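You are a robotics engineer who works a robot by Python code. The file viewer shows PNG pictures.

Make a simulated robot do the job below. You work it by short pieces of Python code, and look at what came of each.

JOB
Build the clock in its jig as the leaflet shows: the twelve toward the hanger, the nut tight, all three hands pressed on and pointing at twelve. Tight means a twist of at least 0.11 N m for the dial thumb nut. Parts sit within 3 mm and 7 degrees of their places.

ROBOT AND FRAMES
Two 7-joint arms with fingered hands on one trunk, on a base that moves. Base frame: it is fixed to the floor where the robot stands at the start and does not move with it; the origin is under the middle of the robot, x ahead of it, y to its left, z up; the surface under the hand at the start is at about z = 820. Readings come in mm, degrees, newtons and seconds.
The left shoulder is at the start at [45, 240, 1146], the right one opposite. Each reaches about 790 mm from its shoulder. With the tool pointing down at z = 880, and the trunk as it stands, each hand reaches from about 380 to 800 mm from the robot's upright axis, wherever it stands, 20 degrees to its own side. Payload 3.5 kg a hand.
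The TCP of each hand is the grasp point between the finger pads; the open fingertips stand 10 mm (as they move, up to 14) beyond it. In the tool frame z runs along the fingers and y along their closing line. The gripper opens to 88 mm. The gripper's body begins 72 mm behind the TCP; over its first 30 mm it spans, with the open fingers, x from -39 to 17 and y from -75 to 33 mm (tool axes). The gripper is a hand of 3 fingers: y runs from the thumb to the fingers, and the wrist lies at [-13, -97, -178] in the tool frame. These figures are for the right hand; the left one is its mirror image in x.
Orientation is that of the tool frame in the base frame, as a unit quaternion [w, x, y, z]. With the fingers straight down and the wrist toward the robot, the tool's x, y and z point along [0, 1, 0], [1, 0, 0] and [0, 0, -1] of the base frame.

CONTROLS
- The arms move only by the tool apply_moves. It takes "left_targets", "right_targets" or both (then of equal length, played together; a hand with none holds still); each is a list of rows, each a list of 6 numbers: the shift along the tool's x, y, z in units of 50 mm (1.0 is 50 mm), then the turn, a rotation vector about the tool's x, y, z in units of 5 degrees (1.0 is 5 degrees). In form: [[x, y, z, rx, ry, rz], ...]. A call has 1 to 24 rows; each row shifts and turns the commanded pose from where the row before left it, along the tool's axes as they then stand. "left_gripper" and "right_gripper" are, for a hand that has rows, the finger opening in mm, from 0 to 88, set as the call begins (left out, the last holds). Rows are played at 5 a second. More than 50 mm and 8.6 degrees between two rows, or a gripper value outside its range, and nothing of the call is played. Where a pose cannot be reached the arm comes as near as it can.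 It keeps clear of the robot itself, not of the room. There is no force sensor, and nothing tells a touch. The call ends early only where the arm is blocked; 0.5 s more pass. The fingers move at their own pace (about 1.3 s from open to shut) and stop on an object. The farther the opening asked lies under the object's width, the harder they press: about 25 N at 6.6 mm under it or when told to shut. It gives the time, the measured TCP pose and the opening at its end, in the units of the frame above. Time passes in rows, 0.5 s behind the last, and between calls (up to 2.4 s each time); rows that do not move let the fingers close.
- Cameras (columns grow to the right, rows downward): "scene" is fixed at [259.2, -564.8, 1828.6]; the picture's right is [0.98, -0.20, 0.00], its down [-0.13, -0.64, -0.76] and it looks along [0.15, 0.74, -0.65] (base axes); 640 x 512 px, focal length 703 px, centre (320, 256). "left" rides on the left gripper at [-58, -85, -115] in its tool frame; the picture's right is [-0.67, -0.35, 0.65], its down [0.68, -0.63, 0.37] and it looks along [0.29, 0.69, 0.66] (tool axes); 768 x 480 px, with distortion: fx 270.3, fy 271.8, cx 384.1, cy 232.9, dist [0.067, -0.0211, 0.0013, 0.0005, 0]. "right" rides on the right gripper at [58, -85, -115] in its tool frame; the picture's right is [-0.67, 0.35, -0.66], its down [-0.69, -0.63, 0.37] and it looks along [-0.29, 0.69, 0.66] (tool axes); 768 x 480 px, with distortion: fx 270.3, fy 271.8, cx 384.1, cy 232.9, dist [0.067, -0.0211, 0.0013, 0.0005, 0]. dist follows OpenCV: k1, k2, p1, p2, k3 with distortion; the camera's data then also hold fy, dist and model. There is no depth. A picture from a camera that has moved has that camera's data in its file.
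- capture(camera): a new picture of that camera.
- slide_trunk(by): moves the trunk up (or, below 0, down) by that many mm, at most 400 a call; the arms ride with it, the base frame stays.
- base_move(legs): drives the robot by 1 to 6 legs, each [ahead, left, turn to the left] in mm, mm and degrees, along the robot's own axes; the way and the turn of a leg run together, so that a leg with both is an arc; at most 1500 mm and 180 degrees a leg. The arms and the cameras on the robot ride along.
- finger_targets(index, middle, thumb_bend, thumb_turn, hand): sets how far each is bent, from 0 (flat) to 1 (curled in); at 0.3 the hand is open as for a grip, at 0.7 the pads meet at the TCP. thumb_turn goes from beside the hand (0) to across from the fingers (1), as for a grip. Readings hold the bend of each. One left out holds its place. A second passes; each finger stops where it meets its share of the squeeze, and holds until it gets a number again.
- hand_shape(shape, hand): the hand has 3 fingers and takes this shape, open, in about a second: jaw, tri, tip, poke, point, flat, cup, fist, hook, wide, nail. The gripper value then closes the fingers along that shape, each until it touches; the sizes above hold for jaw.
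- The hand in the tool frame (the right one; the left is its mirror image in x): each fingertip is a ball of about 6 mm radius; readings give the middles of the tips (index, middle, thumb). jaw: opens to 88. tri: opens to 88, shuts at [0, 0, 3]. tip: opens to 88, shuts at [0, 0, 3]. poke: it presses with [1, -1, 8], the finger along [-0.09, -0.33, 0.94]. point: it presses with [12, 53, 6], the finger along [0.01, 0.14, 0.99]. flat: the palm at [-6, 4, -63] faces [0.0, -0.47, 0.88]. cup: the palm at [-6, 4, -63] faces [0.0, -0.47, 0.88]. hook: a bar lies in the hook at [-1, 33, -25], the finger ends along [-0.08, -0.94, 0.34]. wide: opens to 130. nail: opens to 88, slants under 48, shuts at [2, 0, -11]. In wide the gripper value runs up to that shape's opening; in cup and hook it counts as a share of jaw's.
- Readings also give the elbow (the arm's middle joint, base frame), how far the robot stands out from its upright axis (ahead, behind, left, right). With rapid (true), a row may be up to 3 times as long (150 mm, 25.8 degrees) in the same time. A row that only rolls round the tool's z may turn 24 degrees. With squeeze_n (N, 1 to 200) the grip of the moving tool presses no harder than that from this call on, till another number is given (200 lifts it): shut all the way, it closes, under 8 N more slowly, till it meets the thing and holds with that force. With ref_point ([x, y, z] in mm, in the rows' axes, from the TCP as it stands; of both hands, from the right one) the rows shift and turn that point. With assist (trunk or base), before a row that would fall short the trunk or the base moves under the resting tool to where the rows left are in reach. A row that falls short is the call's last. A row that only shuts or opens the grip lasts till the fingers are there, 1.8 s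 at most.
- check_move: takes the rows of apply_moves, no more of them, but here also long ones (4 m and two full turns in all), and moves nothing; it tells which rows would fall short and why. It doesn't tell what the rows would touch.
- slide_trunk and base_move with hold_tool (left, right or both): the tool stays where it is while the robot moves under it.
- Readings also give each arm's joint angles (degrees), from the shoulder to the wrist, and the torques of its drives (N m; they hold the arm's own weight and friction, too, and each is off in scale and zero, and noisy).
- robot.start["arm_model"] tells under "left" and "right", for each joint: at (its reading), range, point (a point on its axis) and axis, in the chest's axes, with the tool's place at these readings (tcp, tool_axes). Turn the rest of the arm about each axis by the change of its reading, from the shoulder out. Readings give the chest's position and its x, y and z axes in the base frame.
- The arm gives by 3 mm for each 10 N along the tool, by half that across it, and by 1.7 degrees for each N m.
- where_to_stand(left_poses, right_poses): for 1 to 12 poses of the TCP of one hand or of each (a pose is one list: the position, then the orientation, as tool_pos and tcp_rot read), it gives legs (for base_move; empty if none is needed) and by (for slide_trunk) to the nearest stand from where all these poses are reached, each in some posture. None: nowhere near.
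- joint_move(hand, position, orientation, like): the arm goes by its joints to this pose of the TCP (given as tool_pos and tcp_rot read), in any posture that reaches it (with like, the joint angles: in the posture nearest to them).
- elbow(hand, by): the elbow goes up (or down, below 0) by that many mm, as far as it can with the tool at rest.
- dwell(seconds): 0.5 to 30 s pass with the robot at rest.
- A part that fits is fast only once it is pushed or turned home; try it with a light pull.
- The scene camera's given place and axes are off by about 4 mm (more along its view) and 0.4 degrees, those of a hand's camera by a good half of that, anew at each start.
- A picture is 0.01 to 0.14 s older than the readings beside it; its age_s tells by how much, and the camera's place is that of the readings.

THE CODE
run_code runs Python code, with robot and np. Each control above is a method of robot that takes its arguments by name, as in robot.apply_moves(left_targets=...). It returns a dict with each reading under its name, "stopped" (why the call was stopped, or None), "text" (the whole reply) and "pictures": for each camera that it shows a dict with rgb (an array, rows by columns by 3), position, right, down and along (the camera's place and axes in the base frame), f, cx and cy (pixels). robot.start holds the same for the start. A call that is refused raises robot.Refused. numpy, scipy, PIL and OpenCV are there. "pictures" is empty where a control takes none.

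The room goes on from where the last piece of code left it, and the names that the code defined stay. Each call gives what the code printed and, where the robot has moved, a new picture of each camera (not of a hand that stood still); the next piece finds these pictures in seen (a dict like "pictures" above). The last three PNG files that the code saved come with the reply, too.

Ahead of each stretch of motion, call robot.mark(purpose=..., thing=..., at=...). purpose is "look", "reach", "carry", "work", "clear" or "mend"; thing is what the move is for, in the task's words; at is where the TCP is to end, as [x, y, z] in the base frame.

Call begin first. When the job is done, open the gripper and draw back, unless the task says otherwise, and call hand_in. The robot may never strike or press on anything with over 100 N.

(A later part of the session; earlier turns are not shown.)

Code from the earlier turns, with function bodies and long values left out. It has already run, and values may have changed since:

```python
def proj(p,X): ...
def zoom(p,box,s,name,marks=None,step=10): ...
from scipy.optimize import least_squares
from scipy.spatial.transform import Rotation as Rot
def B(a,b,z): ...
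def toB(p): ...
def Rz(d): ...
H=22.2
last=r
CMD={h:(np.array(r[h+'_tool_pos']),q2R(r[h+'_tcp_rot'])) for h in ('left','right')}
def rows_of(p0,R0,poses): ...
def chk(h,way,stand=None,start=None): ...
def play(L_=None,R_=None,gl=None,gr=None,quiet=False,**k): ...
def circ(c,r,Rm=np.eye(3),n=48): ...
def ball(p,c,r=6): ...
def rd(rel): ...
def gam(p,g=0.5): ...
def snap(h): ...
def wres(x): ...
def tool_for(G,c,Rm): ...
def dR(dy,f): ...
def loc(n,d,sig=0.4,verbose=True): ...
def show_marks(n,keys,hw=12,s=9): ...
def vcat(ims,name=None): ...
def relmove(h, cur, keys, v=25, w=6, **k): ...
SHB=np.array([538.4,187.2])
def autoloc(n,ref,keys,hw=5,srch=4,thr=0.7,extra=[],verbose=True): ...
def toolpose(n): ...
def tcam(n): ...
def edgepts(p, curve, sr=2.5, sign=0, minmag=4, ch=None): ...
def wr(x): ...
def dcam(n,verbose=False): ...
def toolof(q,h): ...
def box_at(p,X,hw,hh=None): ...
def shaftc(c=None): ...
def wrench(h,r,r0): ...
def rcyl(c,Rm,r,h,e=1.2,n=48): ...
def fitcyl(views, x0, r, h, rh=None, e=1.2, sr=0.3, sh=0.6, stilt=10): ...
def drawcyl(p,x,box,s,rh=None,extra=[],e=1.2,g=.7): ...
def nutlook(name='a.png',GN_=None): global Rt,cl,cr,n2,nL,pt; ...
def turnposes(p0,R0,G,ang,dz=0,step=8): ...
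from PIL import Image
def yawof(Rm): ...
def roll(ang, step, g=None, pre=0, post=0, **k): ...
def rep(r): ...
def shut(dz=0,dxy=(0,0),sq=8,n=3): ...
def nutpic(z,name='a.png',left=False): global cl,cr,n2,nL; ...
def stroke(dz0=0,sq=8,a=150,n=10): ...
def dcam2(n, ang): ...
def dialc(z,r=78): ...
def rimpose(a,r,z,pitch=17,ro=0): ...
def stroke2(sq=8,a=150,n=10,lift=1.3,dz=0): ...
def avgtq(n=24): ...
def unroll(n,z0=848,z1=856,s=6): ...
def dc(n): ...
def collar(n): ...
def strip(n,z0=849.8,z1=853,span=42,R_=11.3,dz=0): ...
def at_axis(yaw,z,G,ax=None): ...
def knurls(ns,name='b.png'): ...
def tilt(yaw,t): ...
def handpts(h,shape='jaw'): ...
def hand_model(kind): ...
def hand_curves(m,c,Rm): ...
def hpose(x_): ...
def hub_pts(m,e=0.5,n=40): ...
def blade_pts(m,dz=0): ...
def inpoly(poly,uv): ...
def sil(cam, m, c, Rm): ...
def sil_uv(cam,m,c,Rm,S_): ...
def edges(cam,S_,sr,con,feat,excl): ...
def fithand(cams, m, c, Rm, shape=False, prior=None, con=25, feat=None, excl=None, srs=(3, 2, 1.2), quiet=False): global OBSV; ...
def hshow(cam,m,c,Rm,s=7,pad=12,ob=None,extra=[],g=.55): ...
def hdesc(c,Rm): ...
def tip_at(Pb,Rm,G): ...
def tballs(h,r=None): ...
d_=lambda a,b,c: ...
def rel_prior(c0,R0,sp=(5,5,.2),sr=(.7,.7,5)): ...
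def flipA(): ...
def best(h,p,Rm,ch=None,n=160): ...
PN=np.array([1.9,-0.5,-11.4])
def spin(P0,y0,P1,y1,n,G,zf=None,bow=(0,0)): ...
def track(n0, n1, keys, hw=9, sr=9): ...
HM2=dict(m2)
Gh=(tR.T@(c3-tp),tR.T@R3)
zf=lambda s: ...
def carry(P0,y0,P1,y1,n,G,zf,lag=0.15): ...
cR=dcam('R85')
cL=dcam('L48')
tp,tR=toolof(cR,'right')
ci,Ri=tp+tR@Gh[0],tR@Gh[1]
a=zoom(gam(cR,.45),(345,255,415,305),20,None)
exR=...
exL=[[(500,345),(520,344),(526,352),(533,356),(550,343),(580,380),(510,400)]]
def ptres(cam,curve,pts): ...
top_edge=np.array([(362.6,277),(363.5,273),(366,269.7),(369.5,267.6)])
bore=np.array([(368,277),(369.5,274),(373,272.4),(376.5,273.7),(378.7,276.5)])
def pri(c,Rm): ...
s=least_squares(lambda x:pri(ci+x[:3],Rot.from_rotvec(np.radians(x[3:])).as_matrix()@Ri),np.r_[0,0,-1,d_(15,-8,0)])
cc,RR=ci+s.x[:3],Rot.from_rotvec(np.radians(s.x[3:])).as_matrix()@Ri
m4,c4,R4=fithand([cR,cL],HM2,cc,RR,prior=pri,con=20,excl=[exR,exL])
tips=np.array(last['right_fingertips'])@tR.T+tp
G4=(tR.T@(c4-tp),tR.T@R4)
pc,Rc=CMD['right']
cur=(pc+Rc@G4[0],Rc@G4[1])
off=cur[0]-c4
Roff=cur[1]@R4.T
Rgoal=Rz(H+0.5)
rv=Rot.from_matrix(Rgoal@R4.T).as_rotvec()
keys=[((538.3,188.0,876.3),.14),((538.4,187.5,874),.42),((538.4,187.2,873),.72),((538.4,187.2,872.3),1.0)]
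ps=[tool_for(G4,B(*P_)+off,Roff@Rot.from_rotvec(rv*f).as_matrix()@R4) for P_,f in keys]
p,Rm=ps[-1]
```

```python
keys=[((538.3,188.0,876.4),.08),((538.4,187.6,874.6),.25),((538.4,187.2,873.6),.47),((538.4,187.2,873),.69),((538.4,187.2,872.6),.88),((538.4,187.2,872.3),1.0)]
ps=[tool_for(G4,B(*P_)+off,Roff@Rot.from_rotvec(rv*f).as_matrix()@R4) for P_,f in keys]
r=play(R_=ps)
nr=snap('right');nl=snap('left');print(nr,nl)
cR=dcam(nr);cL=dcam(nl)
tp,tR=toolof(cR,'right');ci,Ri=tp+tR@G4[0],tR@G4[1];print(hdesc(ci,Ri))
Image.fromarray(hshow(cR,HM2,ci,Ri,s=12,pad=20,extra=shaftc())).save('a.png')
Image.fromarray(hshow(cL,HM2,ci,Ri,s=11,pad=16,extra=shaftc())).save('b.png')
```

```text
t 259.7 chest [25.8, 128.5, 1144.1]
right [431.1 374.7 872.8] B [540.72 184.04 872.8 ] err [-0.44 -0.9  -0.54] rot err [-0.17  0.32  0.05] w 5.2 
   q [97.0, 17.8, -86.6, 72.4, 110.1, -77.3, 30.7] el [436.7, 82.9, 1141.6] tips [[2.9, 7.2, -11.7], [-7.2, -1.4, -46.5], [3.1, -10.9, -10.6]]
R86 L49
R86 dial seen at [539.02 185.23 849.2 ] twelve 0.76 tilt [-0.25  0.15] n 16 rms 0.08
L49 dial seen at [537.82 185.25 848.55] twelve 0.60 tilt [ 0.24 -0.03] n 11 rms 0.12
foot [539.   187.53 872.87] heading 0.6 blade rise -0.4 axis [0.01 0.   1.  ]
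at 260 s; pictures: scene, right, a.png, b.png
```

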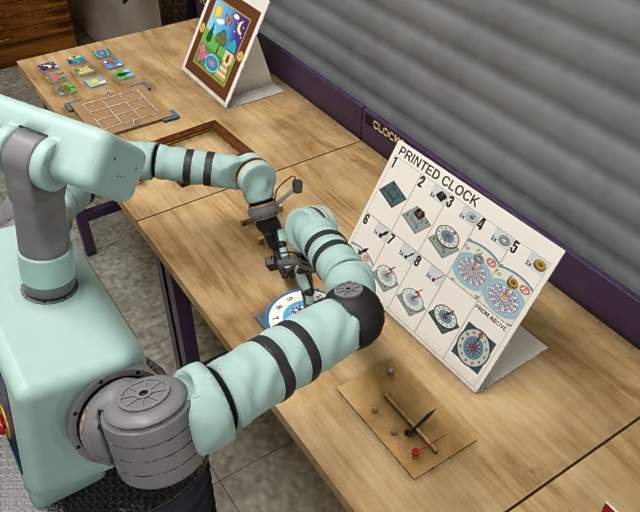

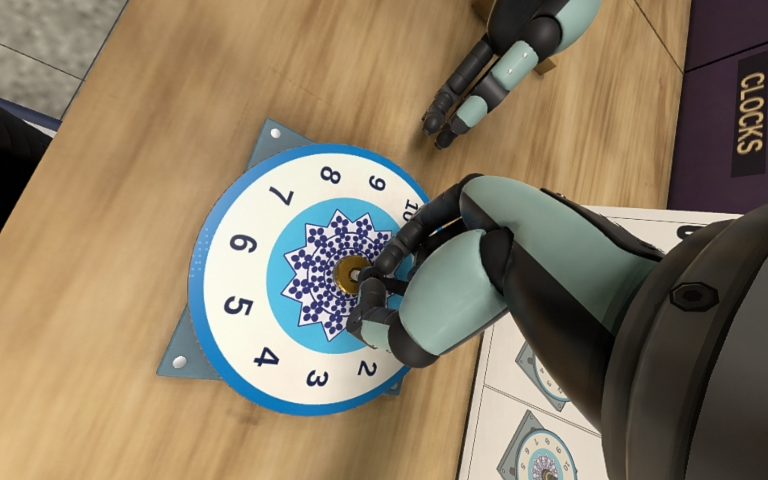

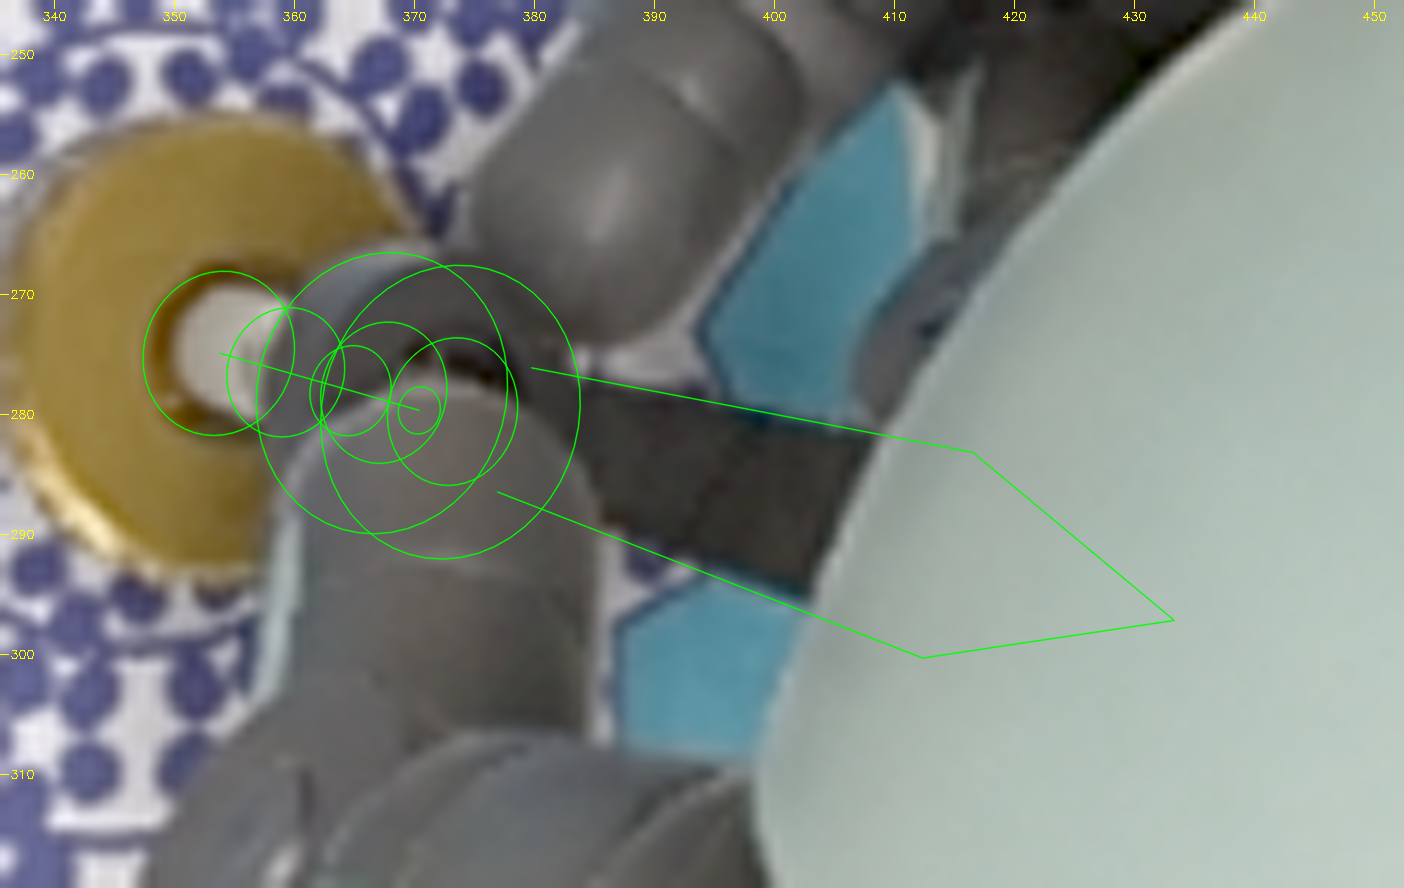

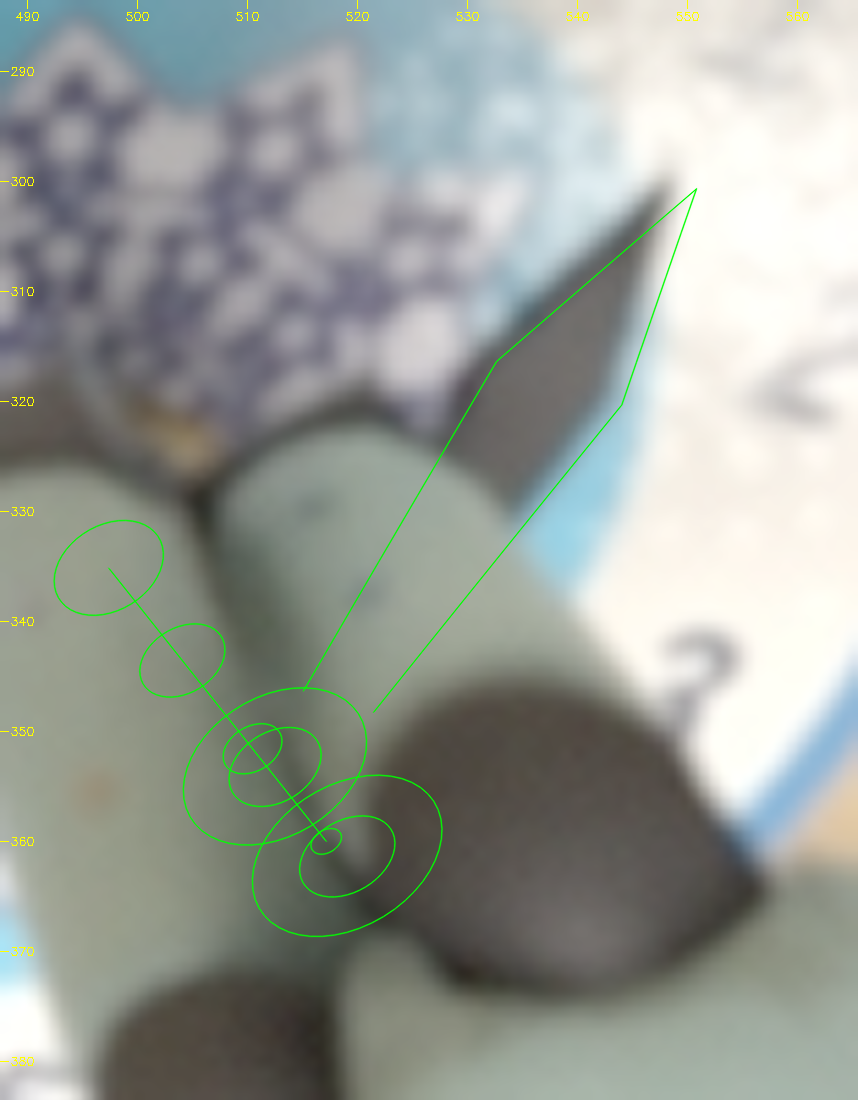

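```python
exL=[[(490,320),(520,317),(527,323),(534,331),(560,345),(560,400),(490,400)]]
exR2=exR+[[(385,262),(400,262),(396,279),(384,277)],[(385,288),(394,290),(394,298),(385,298)]]
def pri2(c,Rm): return np.r_[(proj(cL,c+Rm@[45.5,0,1.0])[0]-[548.7,299.3])/1.0,(c-ci)/2,np.degrees(Rot.from_matrix(Rm@Ri.T).as_rotvec())/4]
m5,c5,R5=fithand([cR,cL],HM2,ci,Ri,prior=pri2,con=20,excl=[exR2,exL])
print(hdesc(c5,R5),'top',toB(c5+R5[:,2]*HM2['h']))
Image.fromarray(hshow(cR,m5,c5,R5,s=14,pad=14,ob=OBSV[0])).save('a.png')
Image.fromarray(hshow(cL,m5,c5,R5,s=12,pad=12,ob=OBSV[1])).save('b.png')
tips=np.array(last['right_fingertips'])@tR.T+tp;print([toB(t) for t in tips]);print('tips in hub frame',(tips-c5)@R5)
print(SHB)
```

```text
n [18, 26] rms 0.28 sd [0.18 0.15 0.29 0.99 0.73 0.52] 
foot [538.85 187.17 872.81] heading 2.2 blade rise -1.6 axis [ 0.03 -0.06  1.  ] top [539.06 186.76 879.78]
[array([543.06, 197.5 , 879.  ]), array([554.08, 200.47, 914.45]), array([535.78, 182.34, 885.79])]
tips in hub frame [[ 4.44 10.52  5.69]
 [14.58 15.21 41.21]
 [-3.6  -3.93 13.14]]
[538.4 187.2]
at 260 s; pictures: a.png, b.png
```

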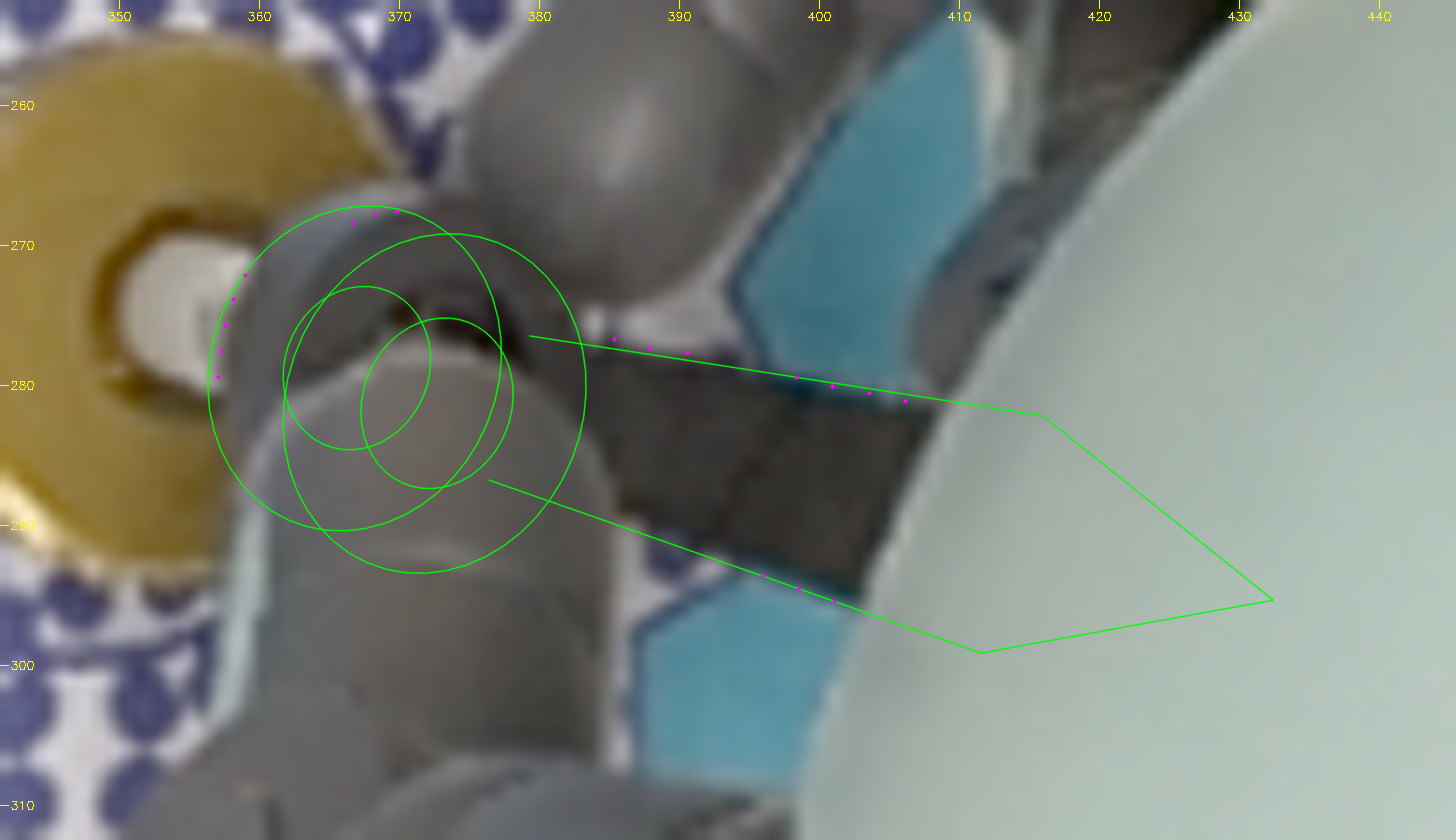

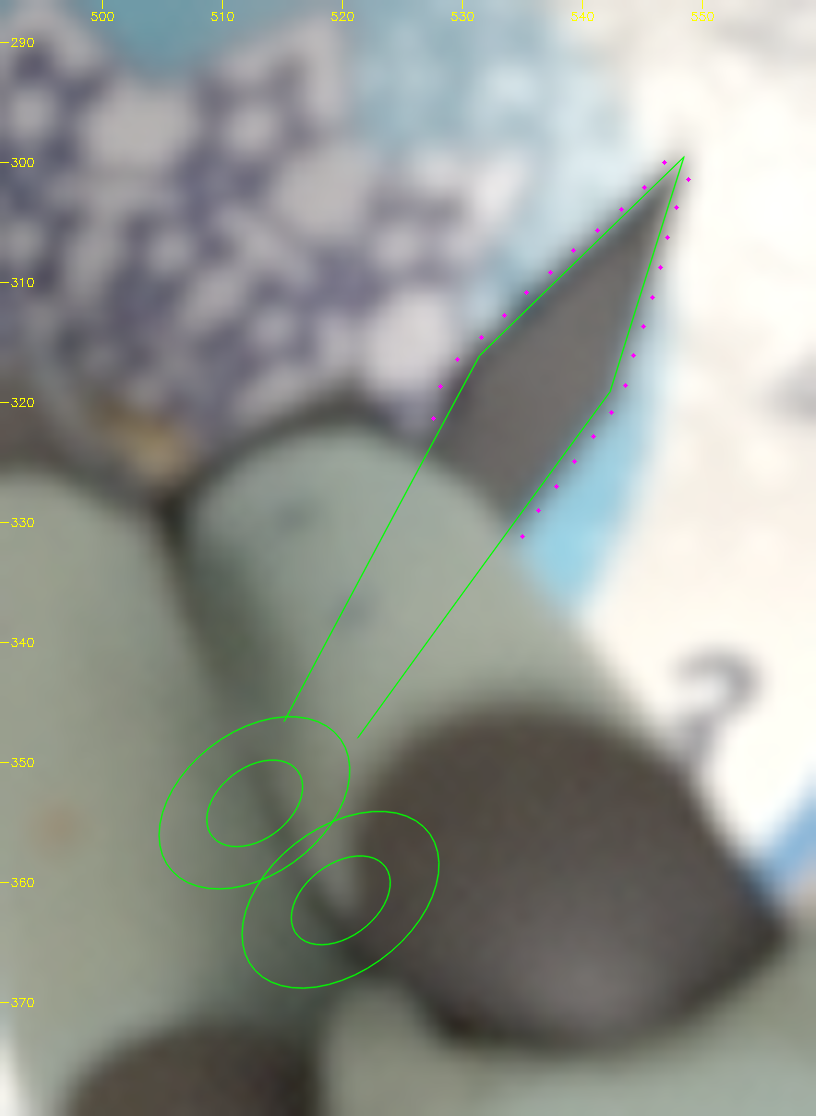

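```python
pc,Rc=CMD['right'];G5=(tR.T@(c5-tp),tR.T@R5);piv=pc+Rc@G5[0]
def shifted(dB,dyaw=0,base=None,piv_=None):
    p_,R_=base or (pc,Rc);pv=piv if piv_ is None else piv_;Q=Rz(dyaw);return (pv+Q@(p_-pv)+d_(*dB),Q@R_)
ps=[shifted((-0.5,-0.1,-1.5),-.3),shifted((-0.7,-0.4,-4),-.6),shifted((-0.8,-0.55,-6.8),-.8),shifted((-0.8,-0.55,-8.9),-.8)]
r=play(R_=ps)
nr=snap('right');nl=snap('left');print(nr,nl)
cR=dcam(nr);cL=dcam(nl)
tp,tR=toolof(cR,'right');ci,Ri=tp+tR@G5[0],tR@G5[1];print(hdesc(ci,Ri))
Image.fromarray(hshow(cR,HM2,ci,Ri,s=12,pad=20)).save('a.png')
Image.fromarray(hshow(cL,HM2,ci,Ri,s=11,pad=16)).save('b.png')
```

```text
t 260.8 chest [25.8, 128.4, 1144.2]
right [430.  373.9 864.1] B [539.4  183.71 864.1 ] err [-1.   -0.85 -0.34] rot err [ 0.08  0.31 -0.21] w 4.7 
   q [96.2, 17.9, -87.2, 73.0, 108.4, -76.0, 31.9] el [434.7, 77.5, 1135.9] tips [[3.5, 8.4, -9.3], [-7.2, -1.4, -46.5], [1.9, -10.6, -11.3]]
R87 L50
R87 dial seen at [537.41 186.16 848.24] twelve 0.85 tilt [-0.31  0.02] n 15 rms 0.10
L50 dial seen at [537.79 185.31 848.47] twelve 0.74 tilt [ 0.14 -0.11] n 9 rms 0.15
foot [537.38 186.52 864.17] heading 1.2 blade rise -1.3 axis [ 0.02 -0.06  1.  ]
at 261 s; pictures: scene, right, a.png, b.png
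```

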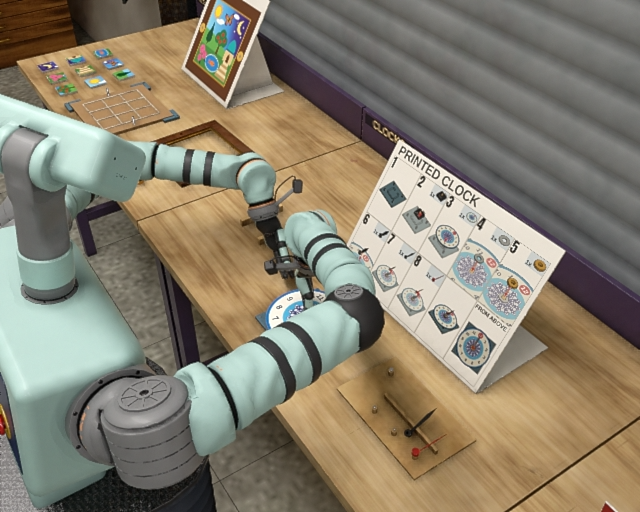

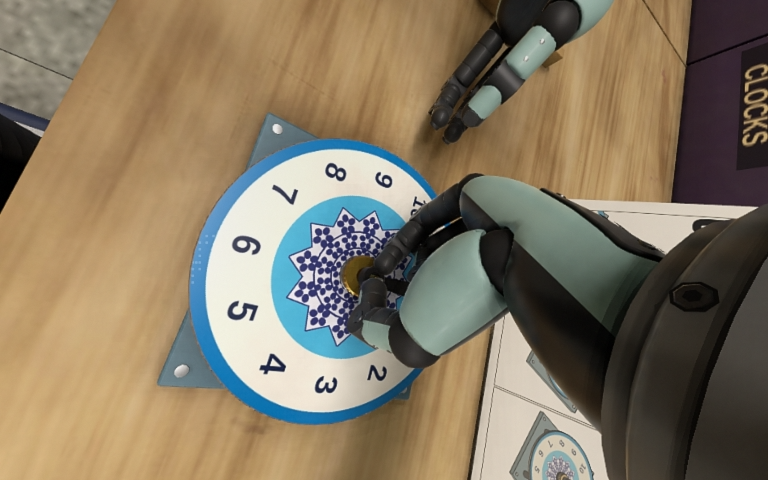

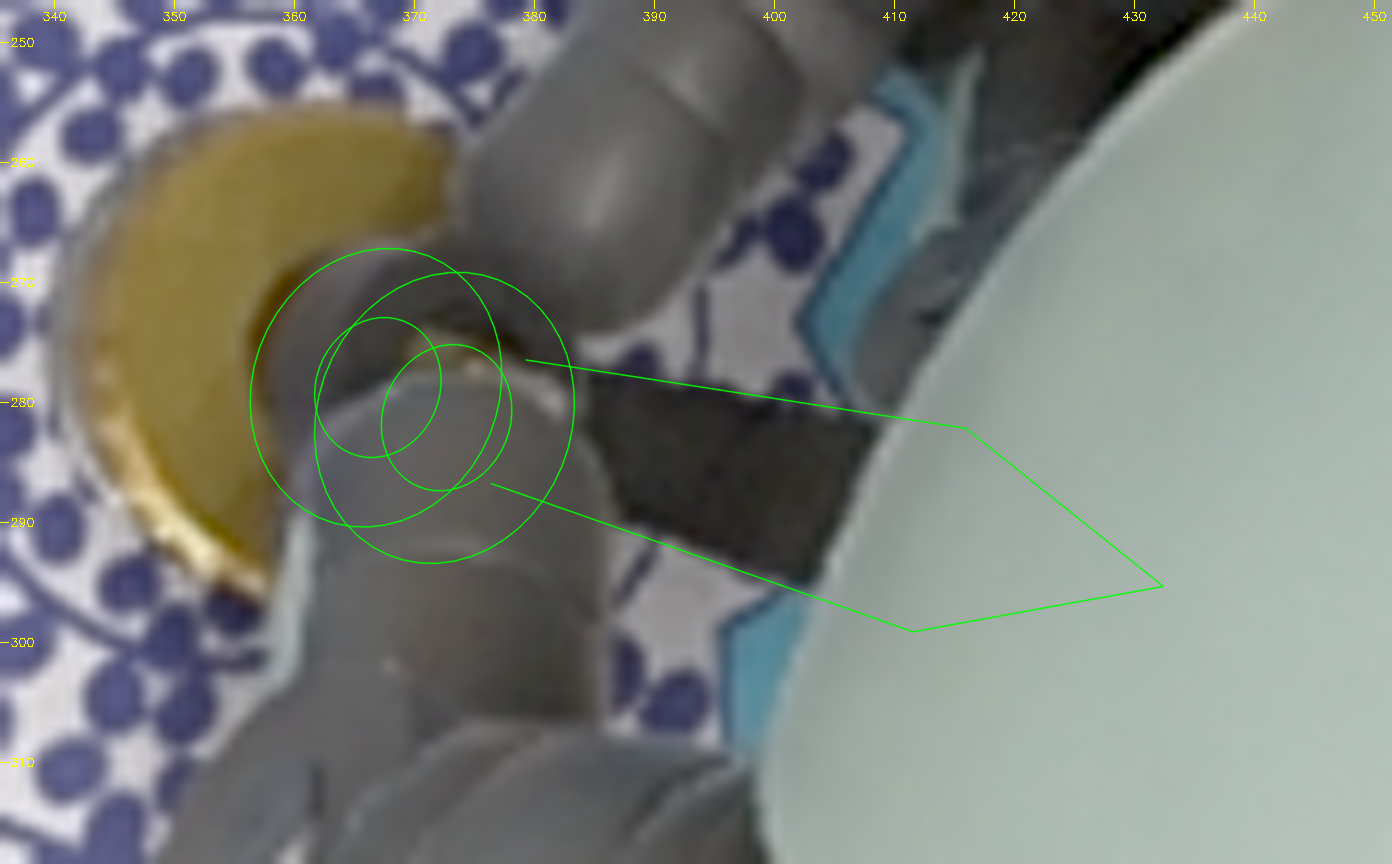

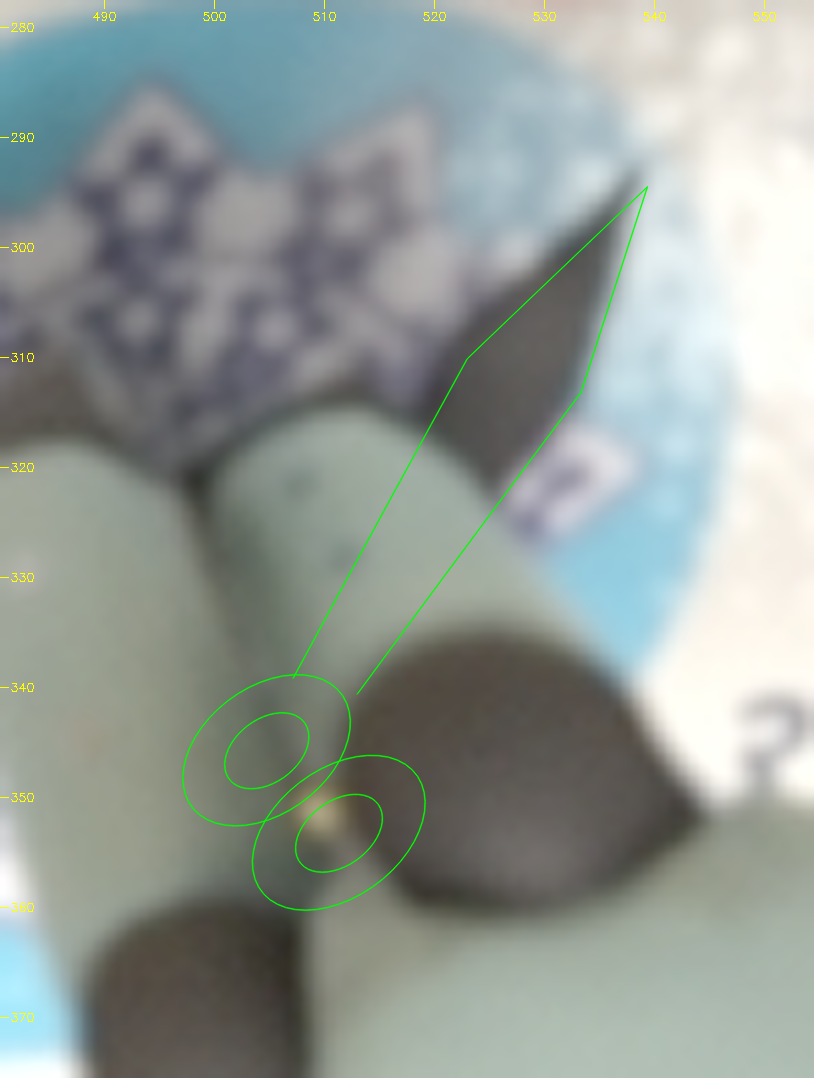

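```python
robot.mark(purpose='reach',thing='hour hand (to press it on)',at=B(538.4,186.5,867).tolist())
pc,Rc=CMD['right'];offB=toB(pc-tp);print('cmd-true',offB)
p1=pc+d_(0.5,0.3,-0.8)
r=play(R_=[(p1,Rc)],quiet=True)
Pn0=toB(p1+Rc@PN);R1=rd(64);Pn1=np.array([538.4+.8,187.2-.65,877+2.0])
rv=Rot.from_matrix(R1@Rc.T).as_rotvec()
ps=[(p1,Rc)]*3+[tip_at(Pn0+(Pn1-Pn0)*f,Rot.from_rotvec(rv*f).as_matrix()@Rc,PN) for f in (.16,.44,.74,1)]
r=play(R_=ps,gr=22,squeeze_n=8)
nr=snap('right');nl=snap('left');print(nr,nl)
cR=dcam(nr);cL=dcam(nl)
tp,tR=toolof(cR,'right');print('PN true',toB(tp+tR@PN),'cmd-true',toB(CMD['right'][0]-tp))
ci,Ri=hpose([538.4,187.2,863,1,0,0])
Image.fromarray(hshow(cR,HM2,ci,Ri,s=12,pad=20)).save('a.png')
Image.fromarray(hshow(cL,HM2,ci,Ri,s=11,pad=16)).save('b.png')
```

```text
cmd-true [ 0.91 -0.87  1.43]
t 263.9 chest [27.2, 129.0, 1142.6]
right [430.4 375.5 867.2] B [540.37 185.04 867.2 ] err [-0.27 -1.33 -0.4 ] rot err [ 0.11 -0.   -0.33] w 21.8 
   q [86.1, 32.1, -82.3, 93.2, 81.1, -50.3, 36.1] el [464.2, -6.0, 1108.9] tips [[2.4, 16.9, -11.2], [-6.6, -3.0, -40.3], [0.9, -18.1, -10.9]]
R88 L51
R88 dial seen at [537.47 184.94 848.39] twelve 0.84 tilt [-0.01  0.09] n 14 rms 0.15
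L51 dial seen at [538.05 185.68 848.8 ] twelve 0.88 tilt [ 0.11 -0.25] n 12 rms 0.13
PN true [538.72 186.94 877.23] cmd-true [ 0.5  -0.41  1.77]
at 264 s; pictures: scene, right, a.png, b.png
```

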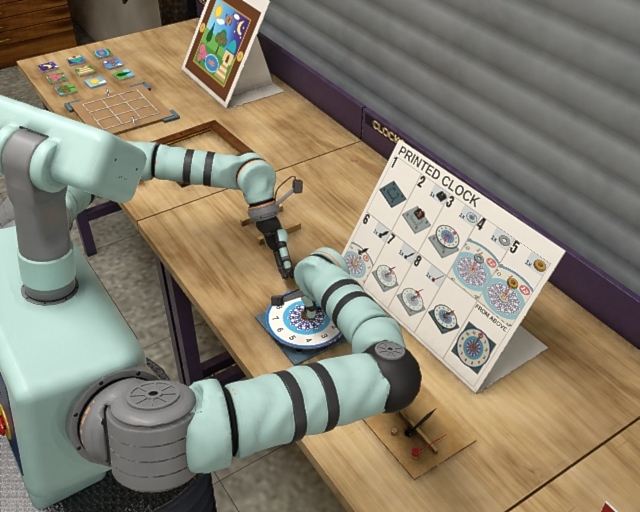

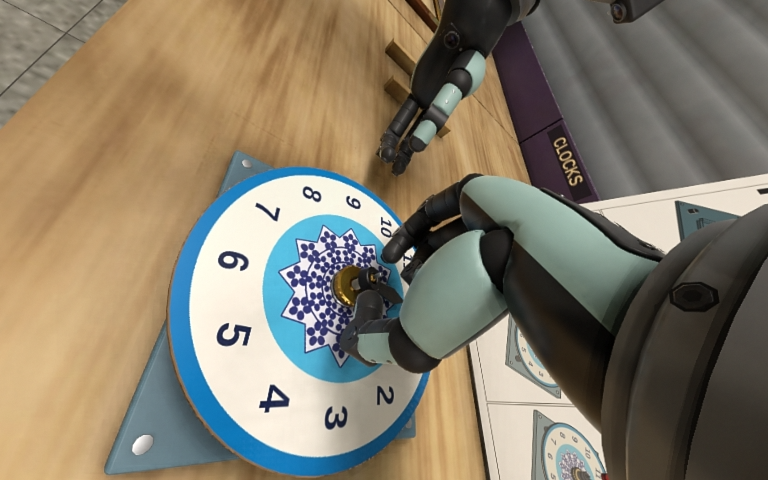

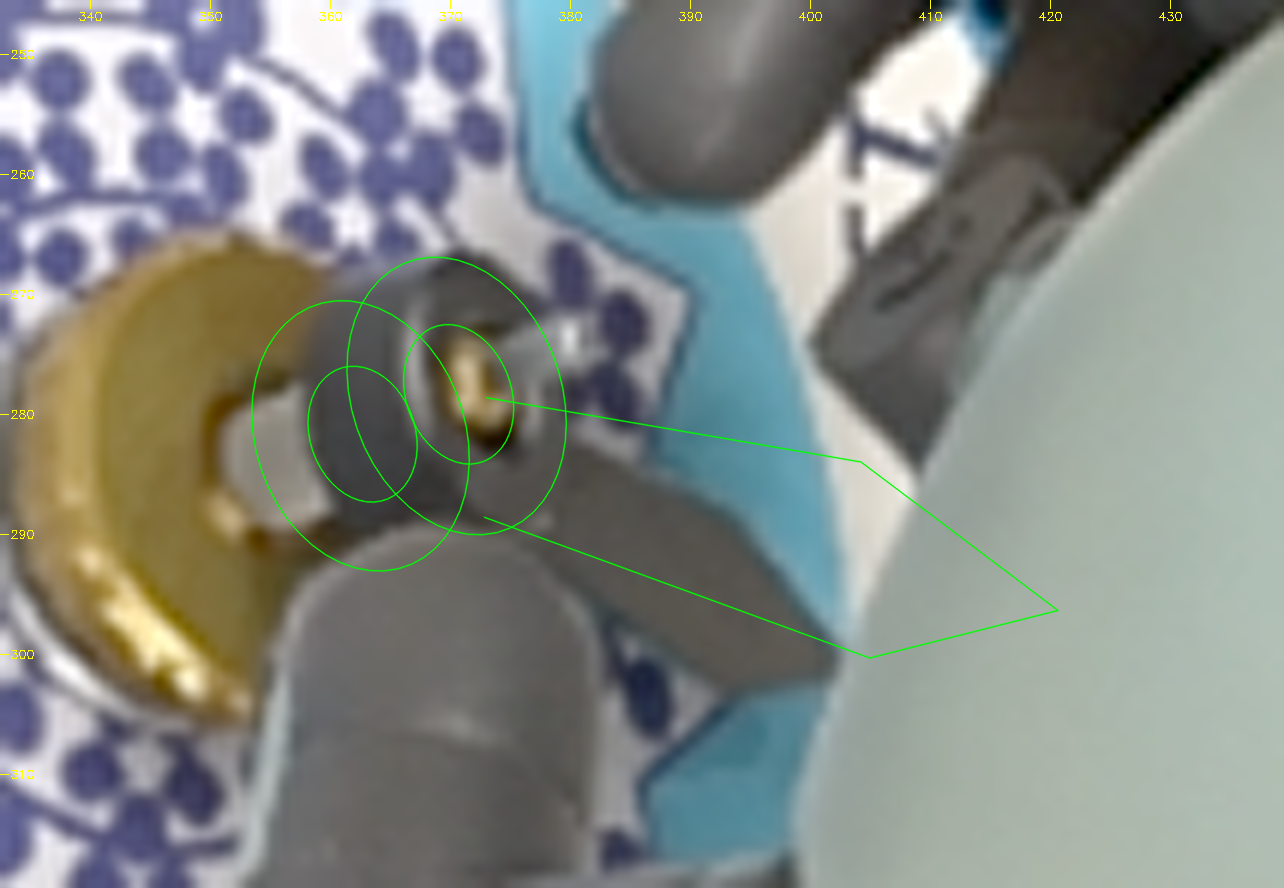

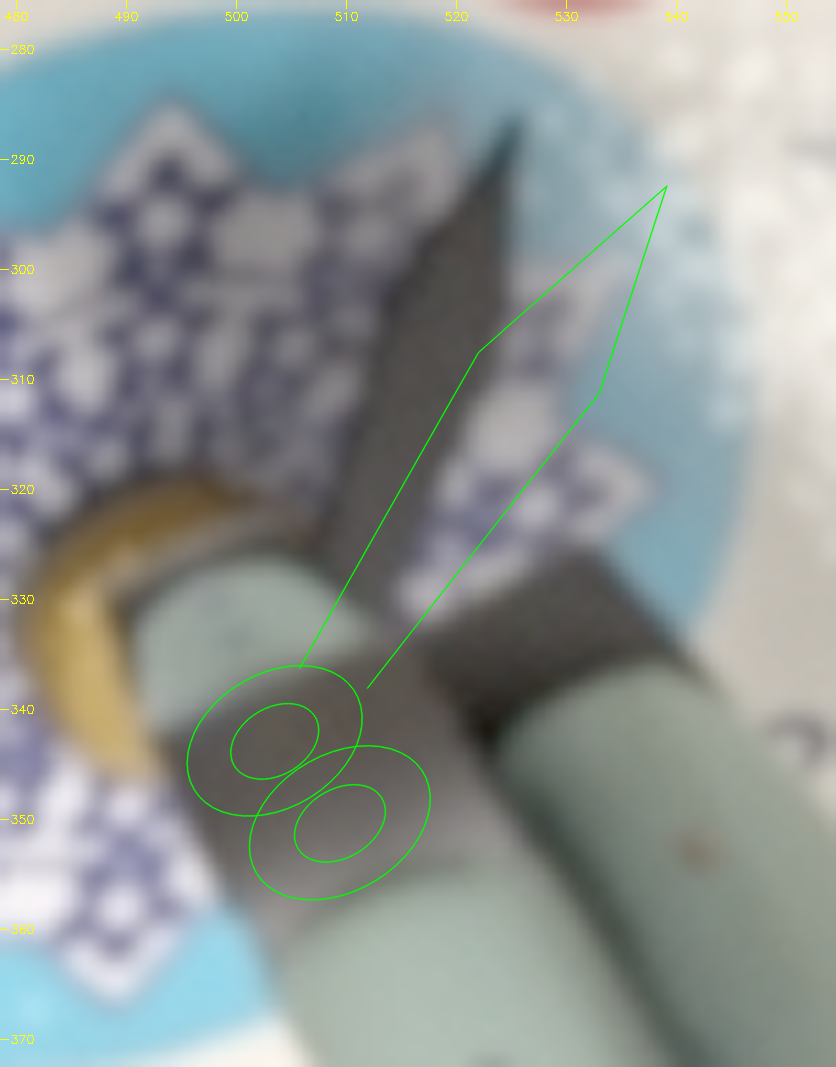

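```python
exR=[[(355,296),(359,291),(368,288),(377,290),(383,297),(383,320),(352,320)],[(404,296),(412,280),(440,280),(440,310),(400,308)],[(374,272),(383,269),(384,278),(378,281)]]
exL=[[(488,326),(505,318),(510,328),(518,333),(530,324),(560,345),(560,400),(490,400)]]
ci,Ri=hpose([538.4,187.2,864,-3,19,0])
print(hdesc(ci,Ri))
def pri3(c,Rm): return np.r_[(proj(cL,c+Rm@[45.5,0,1.0])[0]-[525.8,285.6])/1.0,(proj(cR,c+Rm@[45.5,0,1.0])[0]-[403.5,301.5])/1.5,(c-ci)/1.5,np.degrees(Rot.from_matrix(Rm@Ri.T).as_rotvec())/10]
s=least_squares(lambda x:pri3(ci+x[:3],Rot.from_rotvec(np.radians(x[3:])).as_matrix()@Ri),np.zeros(6))
cc,RR=ci+s.x[:3],Rot.from_rotvec(np.radians(s.x[3:])).as_matrix()@Ri;print(hdesc(cc,RR),s.cost)
m6,c6,R6=fithand([cR,cL],HM2,cc,RR,prior=pri3,con=15,excl=[exR,exL],srs=(2,1.5,1.2))
print(hdesc(c6,R6),'top',toB(c6+R6[:,2]*HM2['h']),'tip',toB(c6+R6@[45.5,0,1]))
Image.fromarray(hshow(cR,m6,c6,R6,s=16,pad=12,ob=OBSV[0],extra=shaftc())).save('a.png')
Image.fromarray(hshow(cL,m6,c6,R6,s=11,pad=12,ob=OBSV[1])).save('b.png')
```

```text
foot [538.4 187.2 864. ] heading -3.0 blade rise -19.0 axis [ 0.33 -0.02  0.95]
foot [537.89 187.27 864.18] heading -0.7 blade rise -18.0 axis [ 0.31 -0.02  0.95] 0.1257831828683432
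n [33, 33] rms 0.33 sd [0.14 0.14 0.17 1.   0.53 0.49] 
foot [537.96 187.51 864.39] heading -1.3 blade rise -18.8 axis [ 0.32 -0.02  0.95] top [540.2  187.38 871.  ] tip [581.34 186.51 850.68]
at 264 s; pictures: a.png, b.png
```

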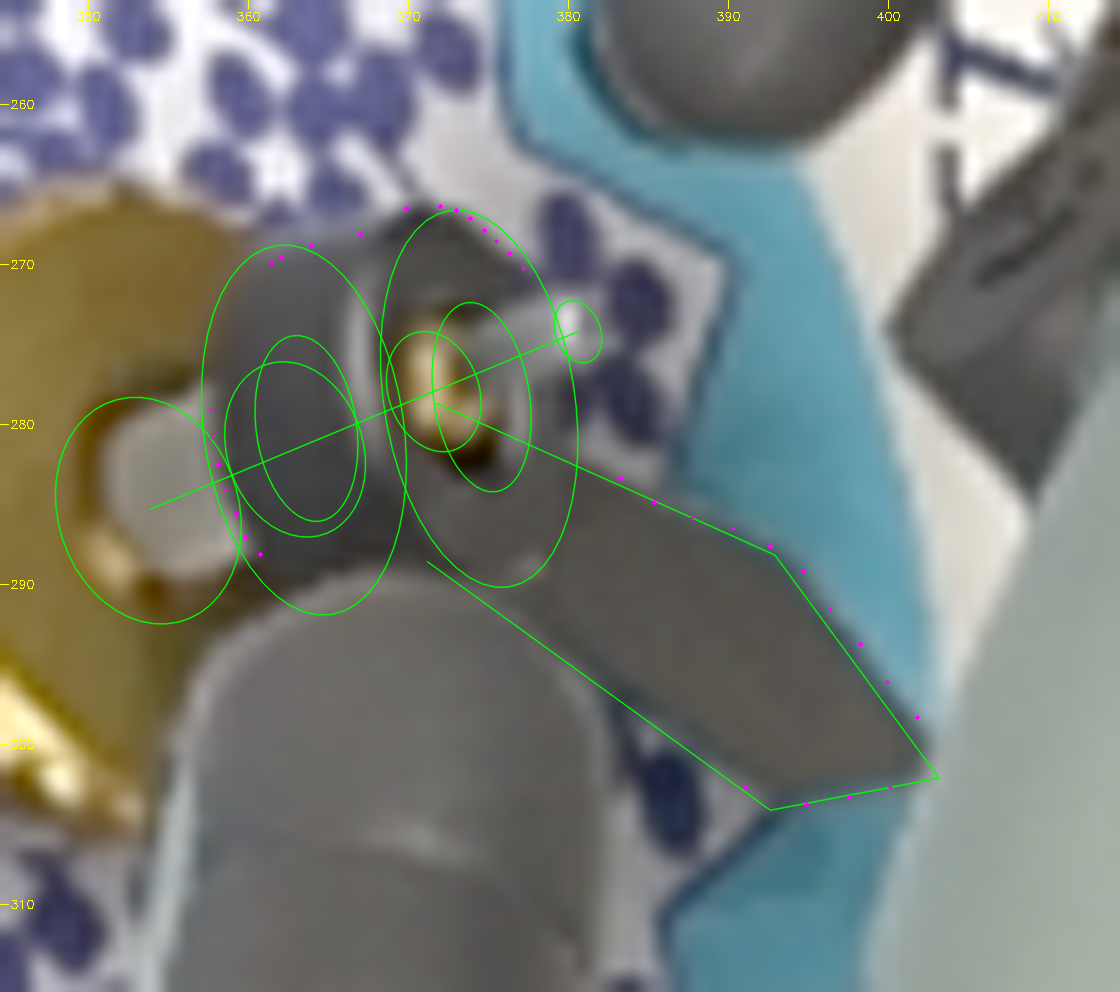

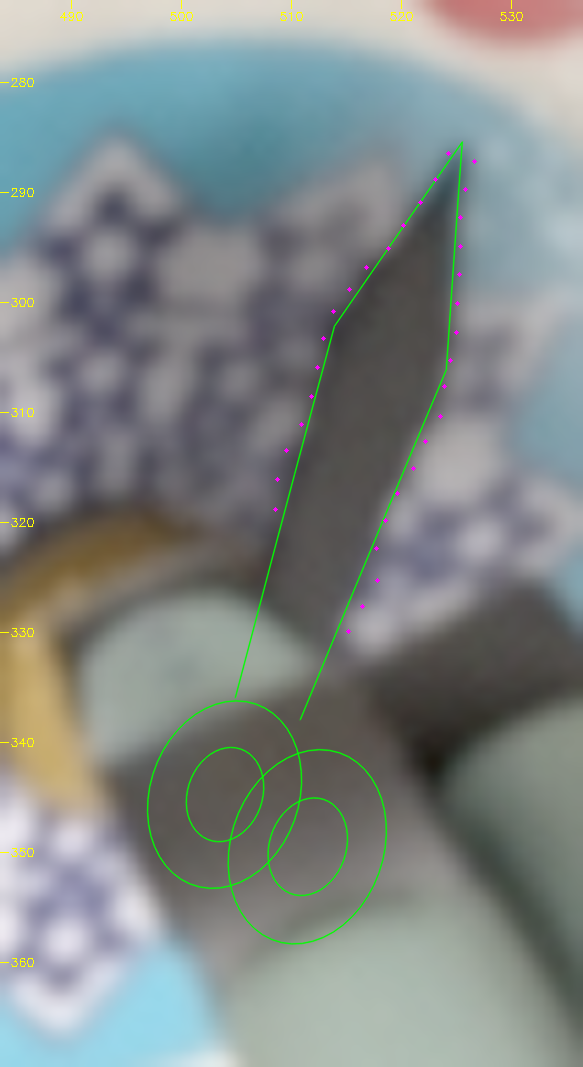

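```python
PM=np.array([2.4,-1.2,-11.2])
P0=toB(CMD['right'][0]+CMD['right'][1]@PM);P1=np.array([540.0,187.2,880.8])+[0.3,-0.8,1.5]
ps=spin(P0,64,P1,0,6,PM,zf=lambda s:P0[2]+(P1[2]-P0[2])*min(1,s*3))
r=play(R_=ps,gr=4.5,squeeze_n=25,rapid=True)
def look2(show=True):
    global nr,nl,cR,cL,tp,tR,tips
    nr=snap('right');nl=snap('left');print(nr,nl)
    cR=dcam(nr);cL=dcam(nl);tp,tR=toolof(cR,'right');tips=np.array(last['right_fingertips'])@tR.T+tp
    print('PM true',toB(tp+tR@PM),'cmd-true',toB(CMD['right'][0]-tp),'yaw %.1f'%yawof(tR),'idx',toB(tips[0]),'thumb',toB(tips[2]),'w',last['right_gripper_width'])
look2()
Image.fromarray(hshow(cR,HM2,c6,R6,s=12,pad=25,extra=[ball(cR,tips[0]),ball(cR,tips[2])]+shaftc())).save('a.png')
Image.fromarray(hshow(cL,HM2,c6,R6,s=10,pad=25,extra=[ball(cL,tips[0]),ball(cL,tips[2])]+shaftc())).save('b.png')
```

```text
t 265.5 chest [26.3, 128.8, 1143.1]
right [432.4 372.7 869.3] B [541.17 181.69 869.3 ] err [ 0.56 -2.26 -1.8 ] rot err [ 0.32  0.06 -0.28] w 4.6 
   q [89.5, 20.4, -83.8, 95.2, 74.7, -100.7, 130.9] el [441.6, 56.6, 1107.2] tips [[2.5, 8.3, -10.3], [-6.6, -3.0, -40.3], [2.1, -8.9, -11.6]]
R89 L52
R89 dial seen at [538.51 185.19 848.09] twelve 0.97 tilt [-0.29  0.1 ] n 16 rms 0.14
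L52 dial seen at [538.04 185.37 848.61] twelve 0.99 tilt [-0.04 -0.26] n 13 rms 0.13
PM true [539.84 187.82 880.45] cmd-true [ 0.55 -1.51  1.88] yaw -0.5 idx [549.33 187.84 879.49] thumb [532.14 187.59 880.89] w 4.6
at 265 s; pictures: scene, right, a.png, b.png
```

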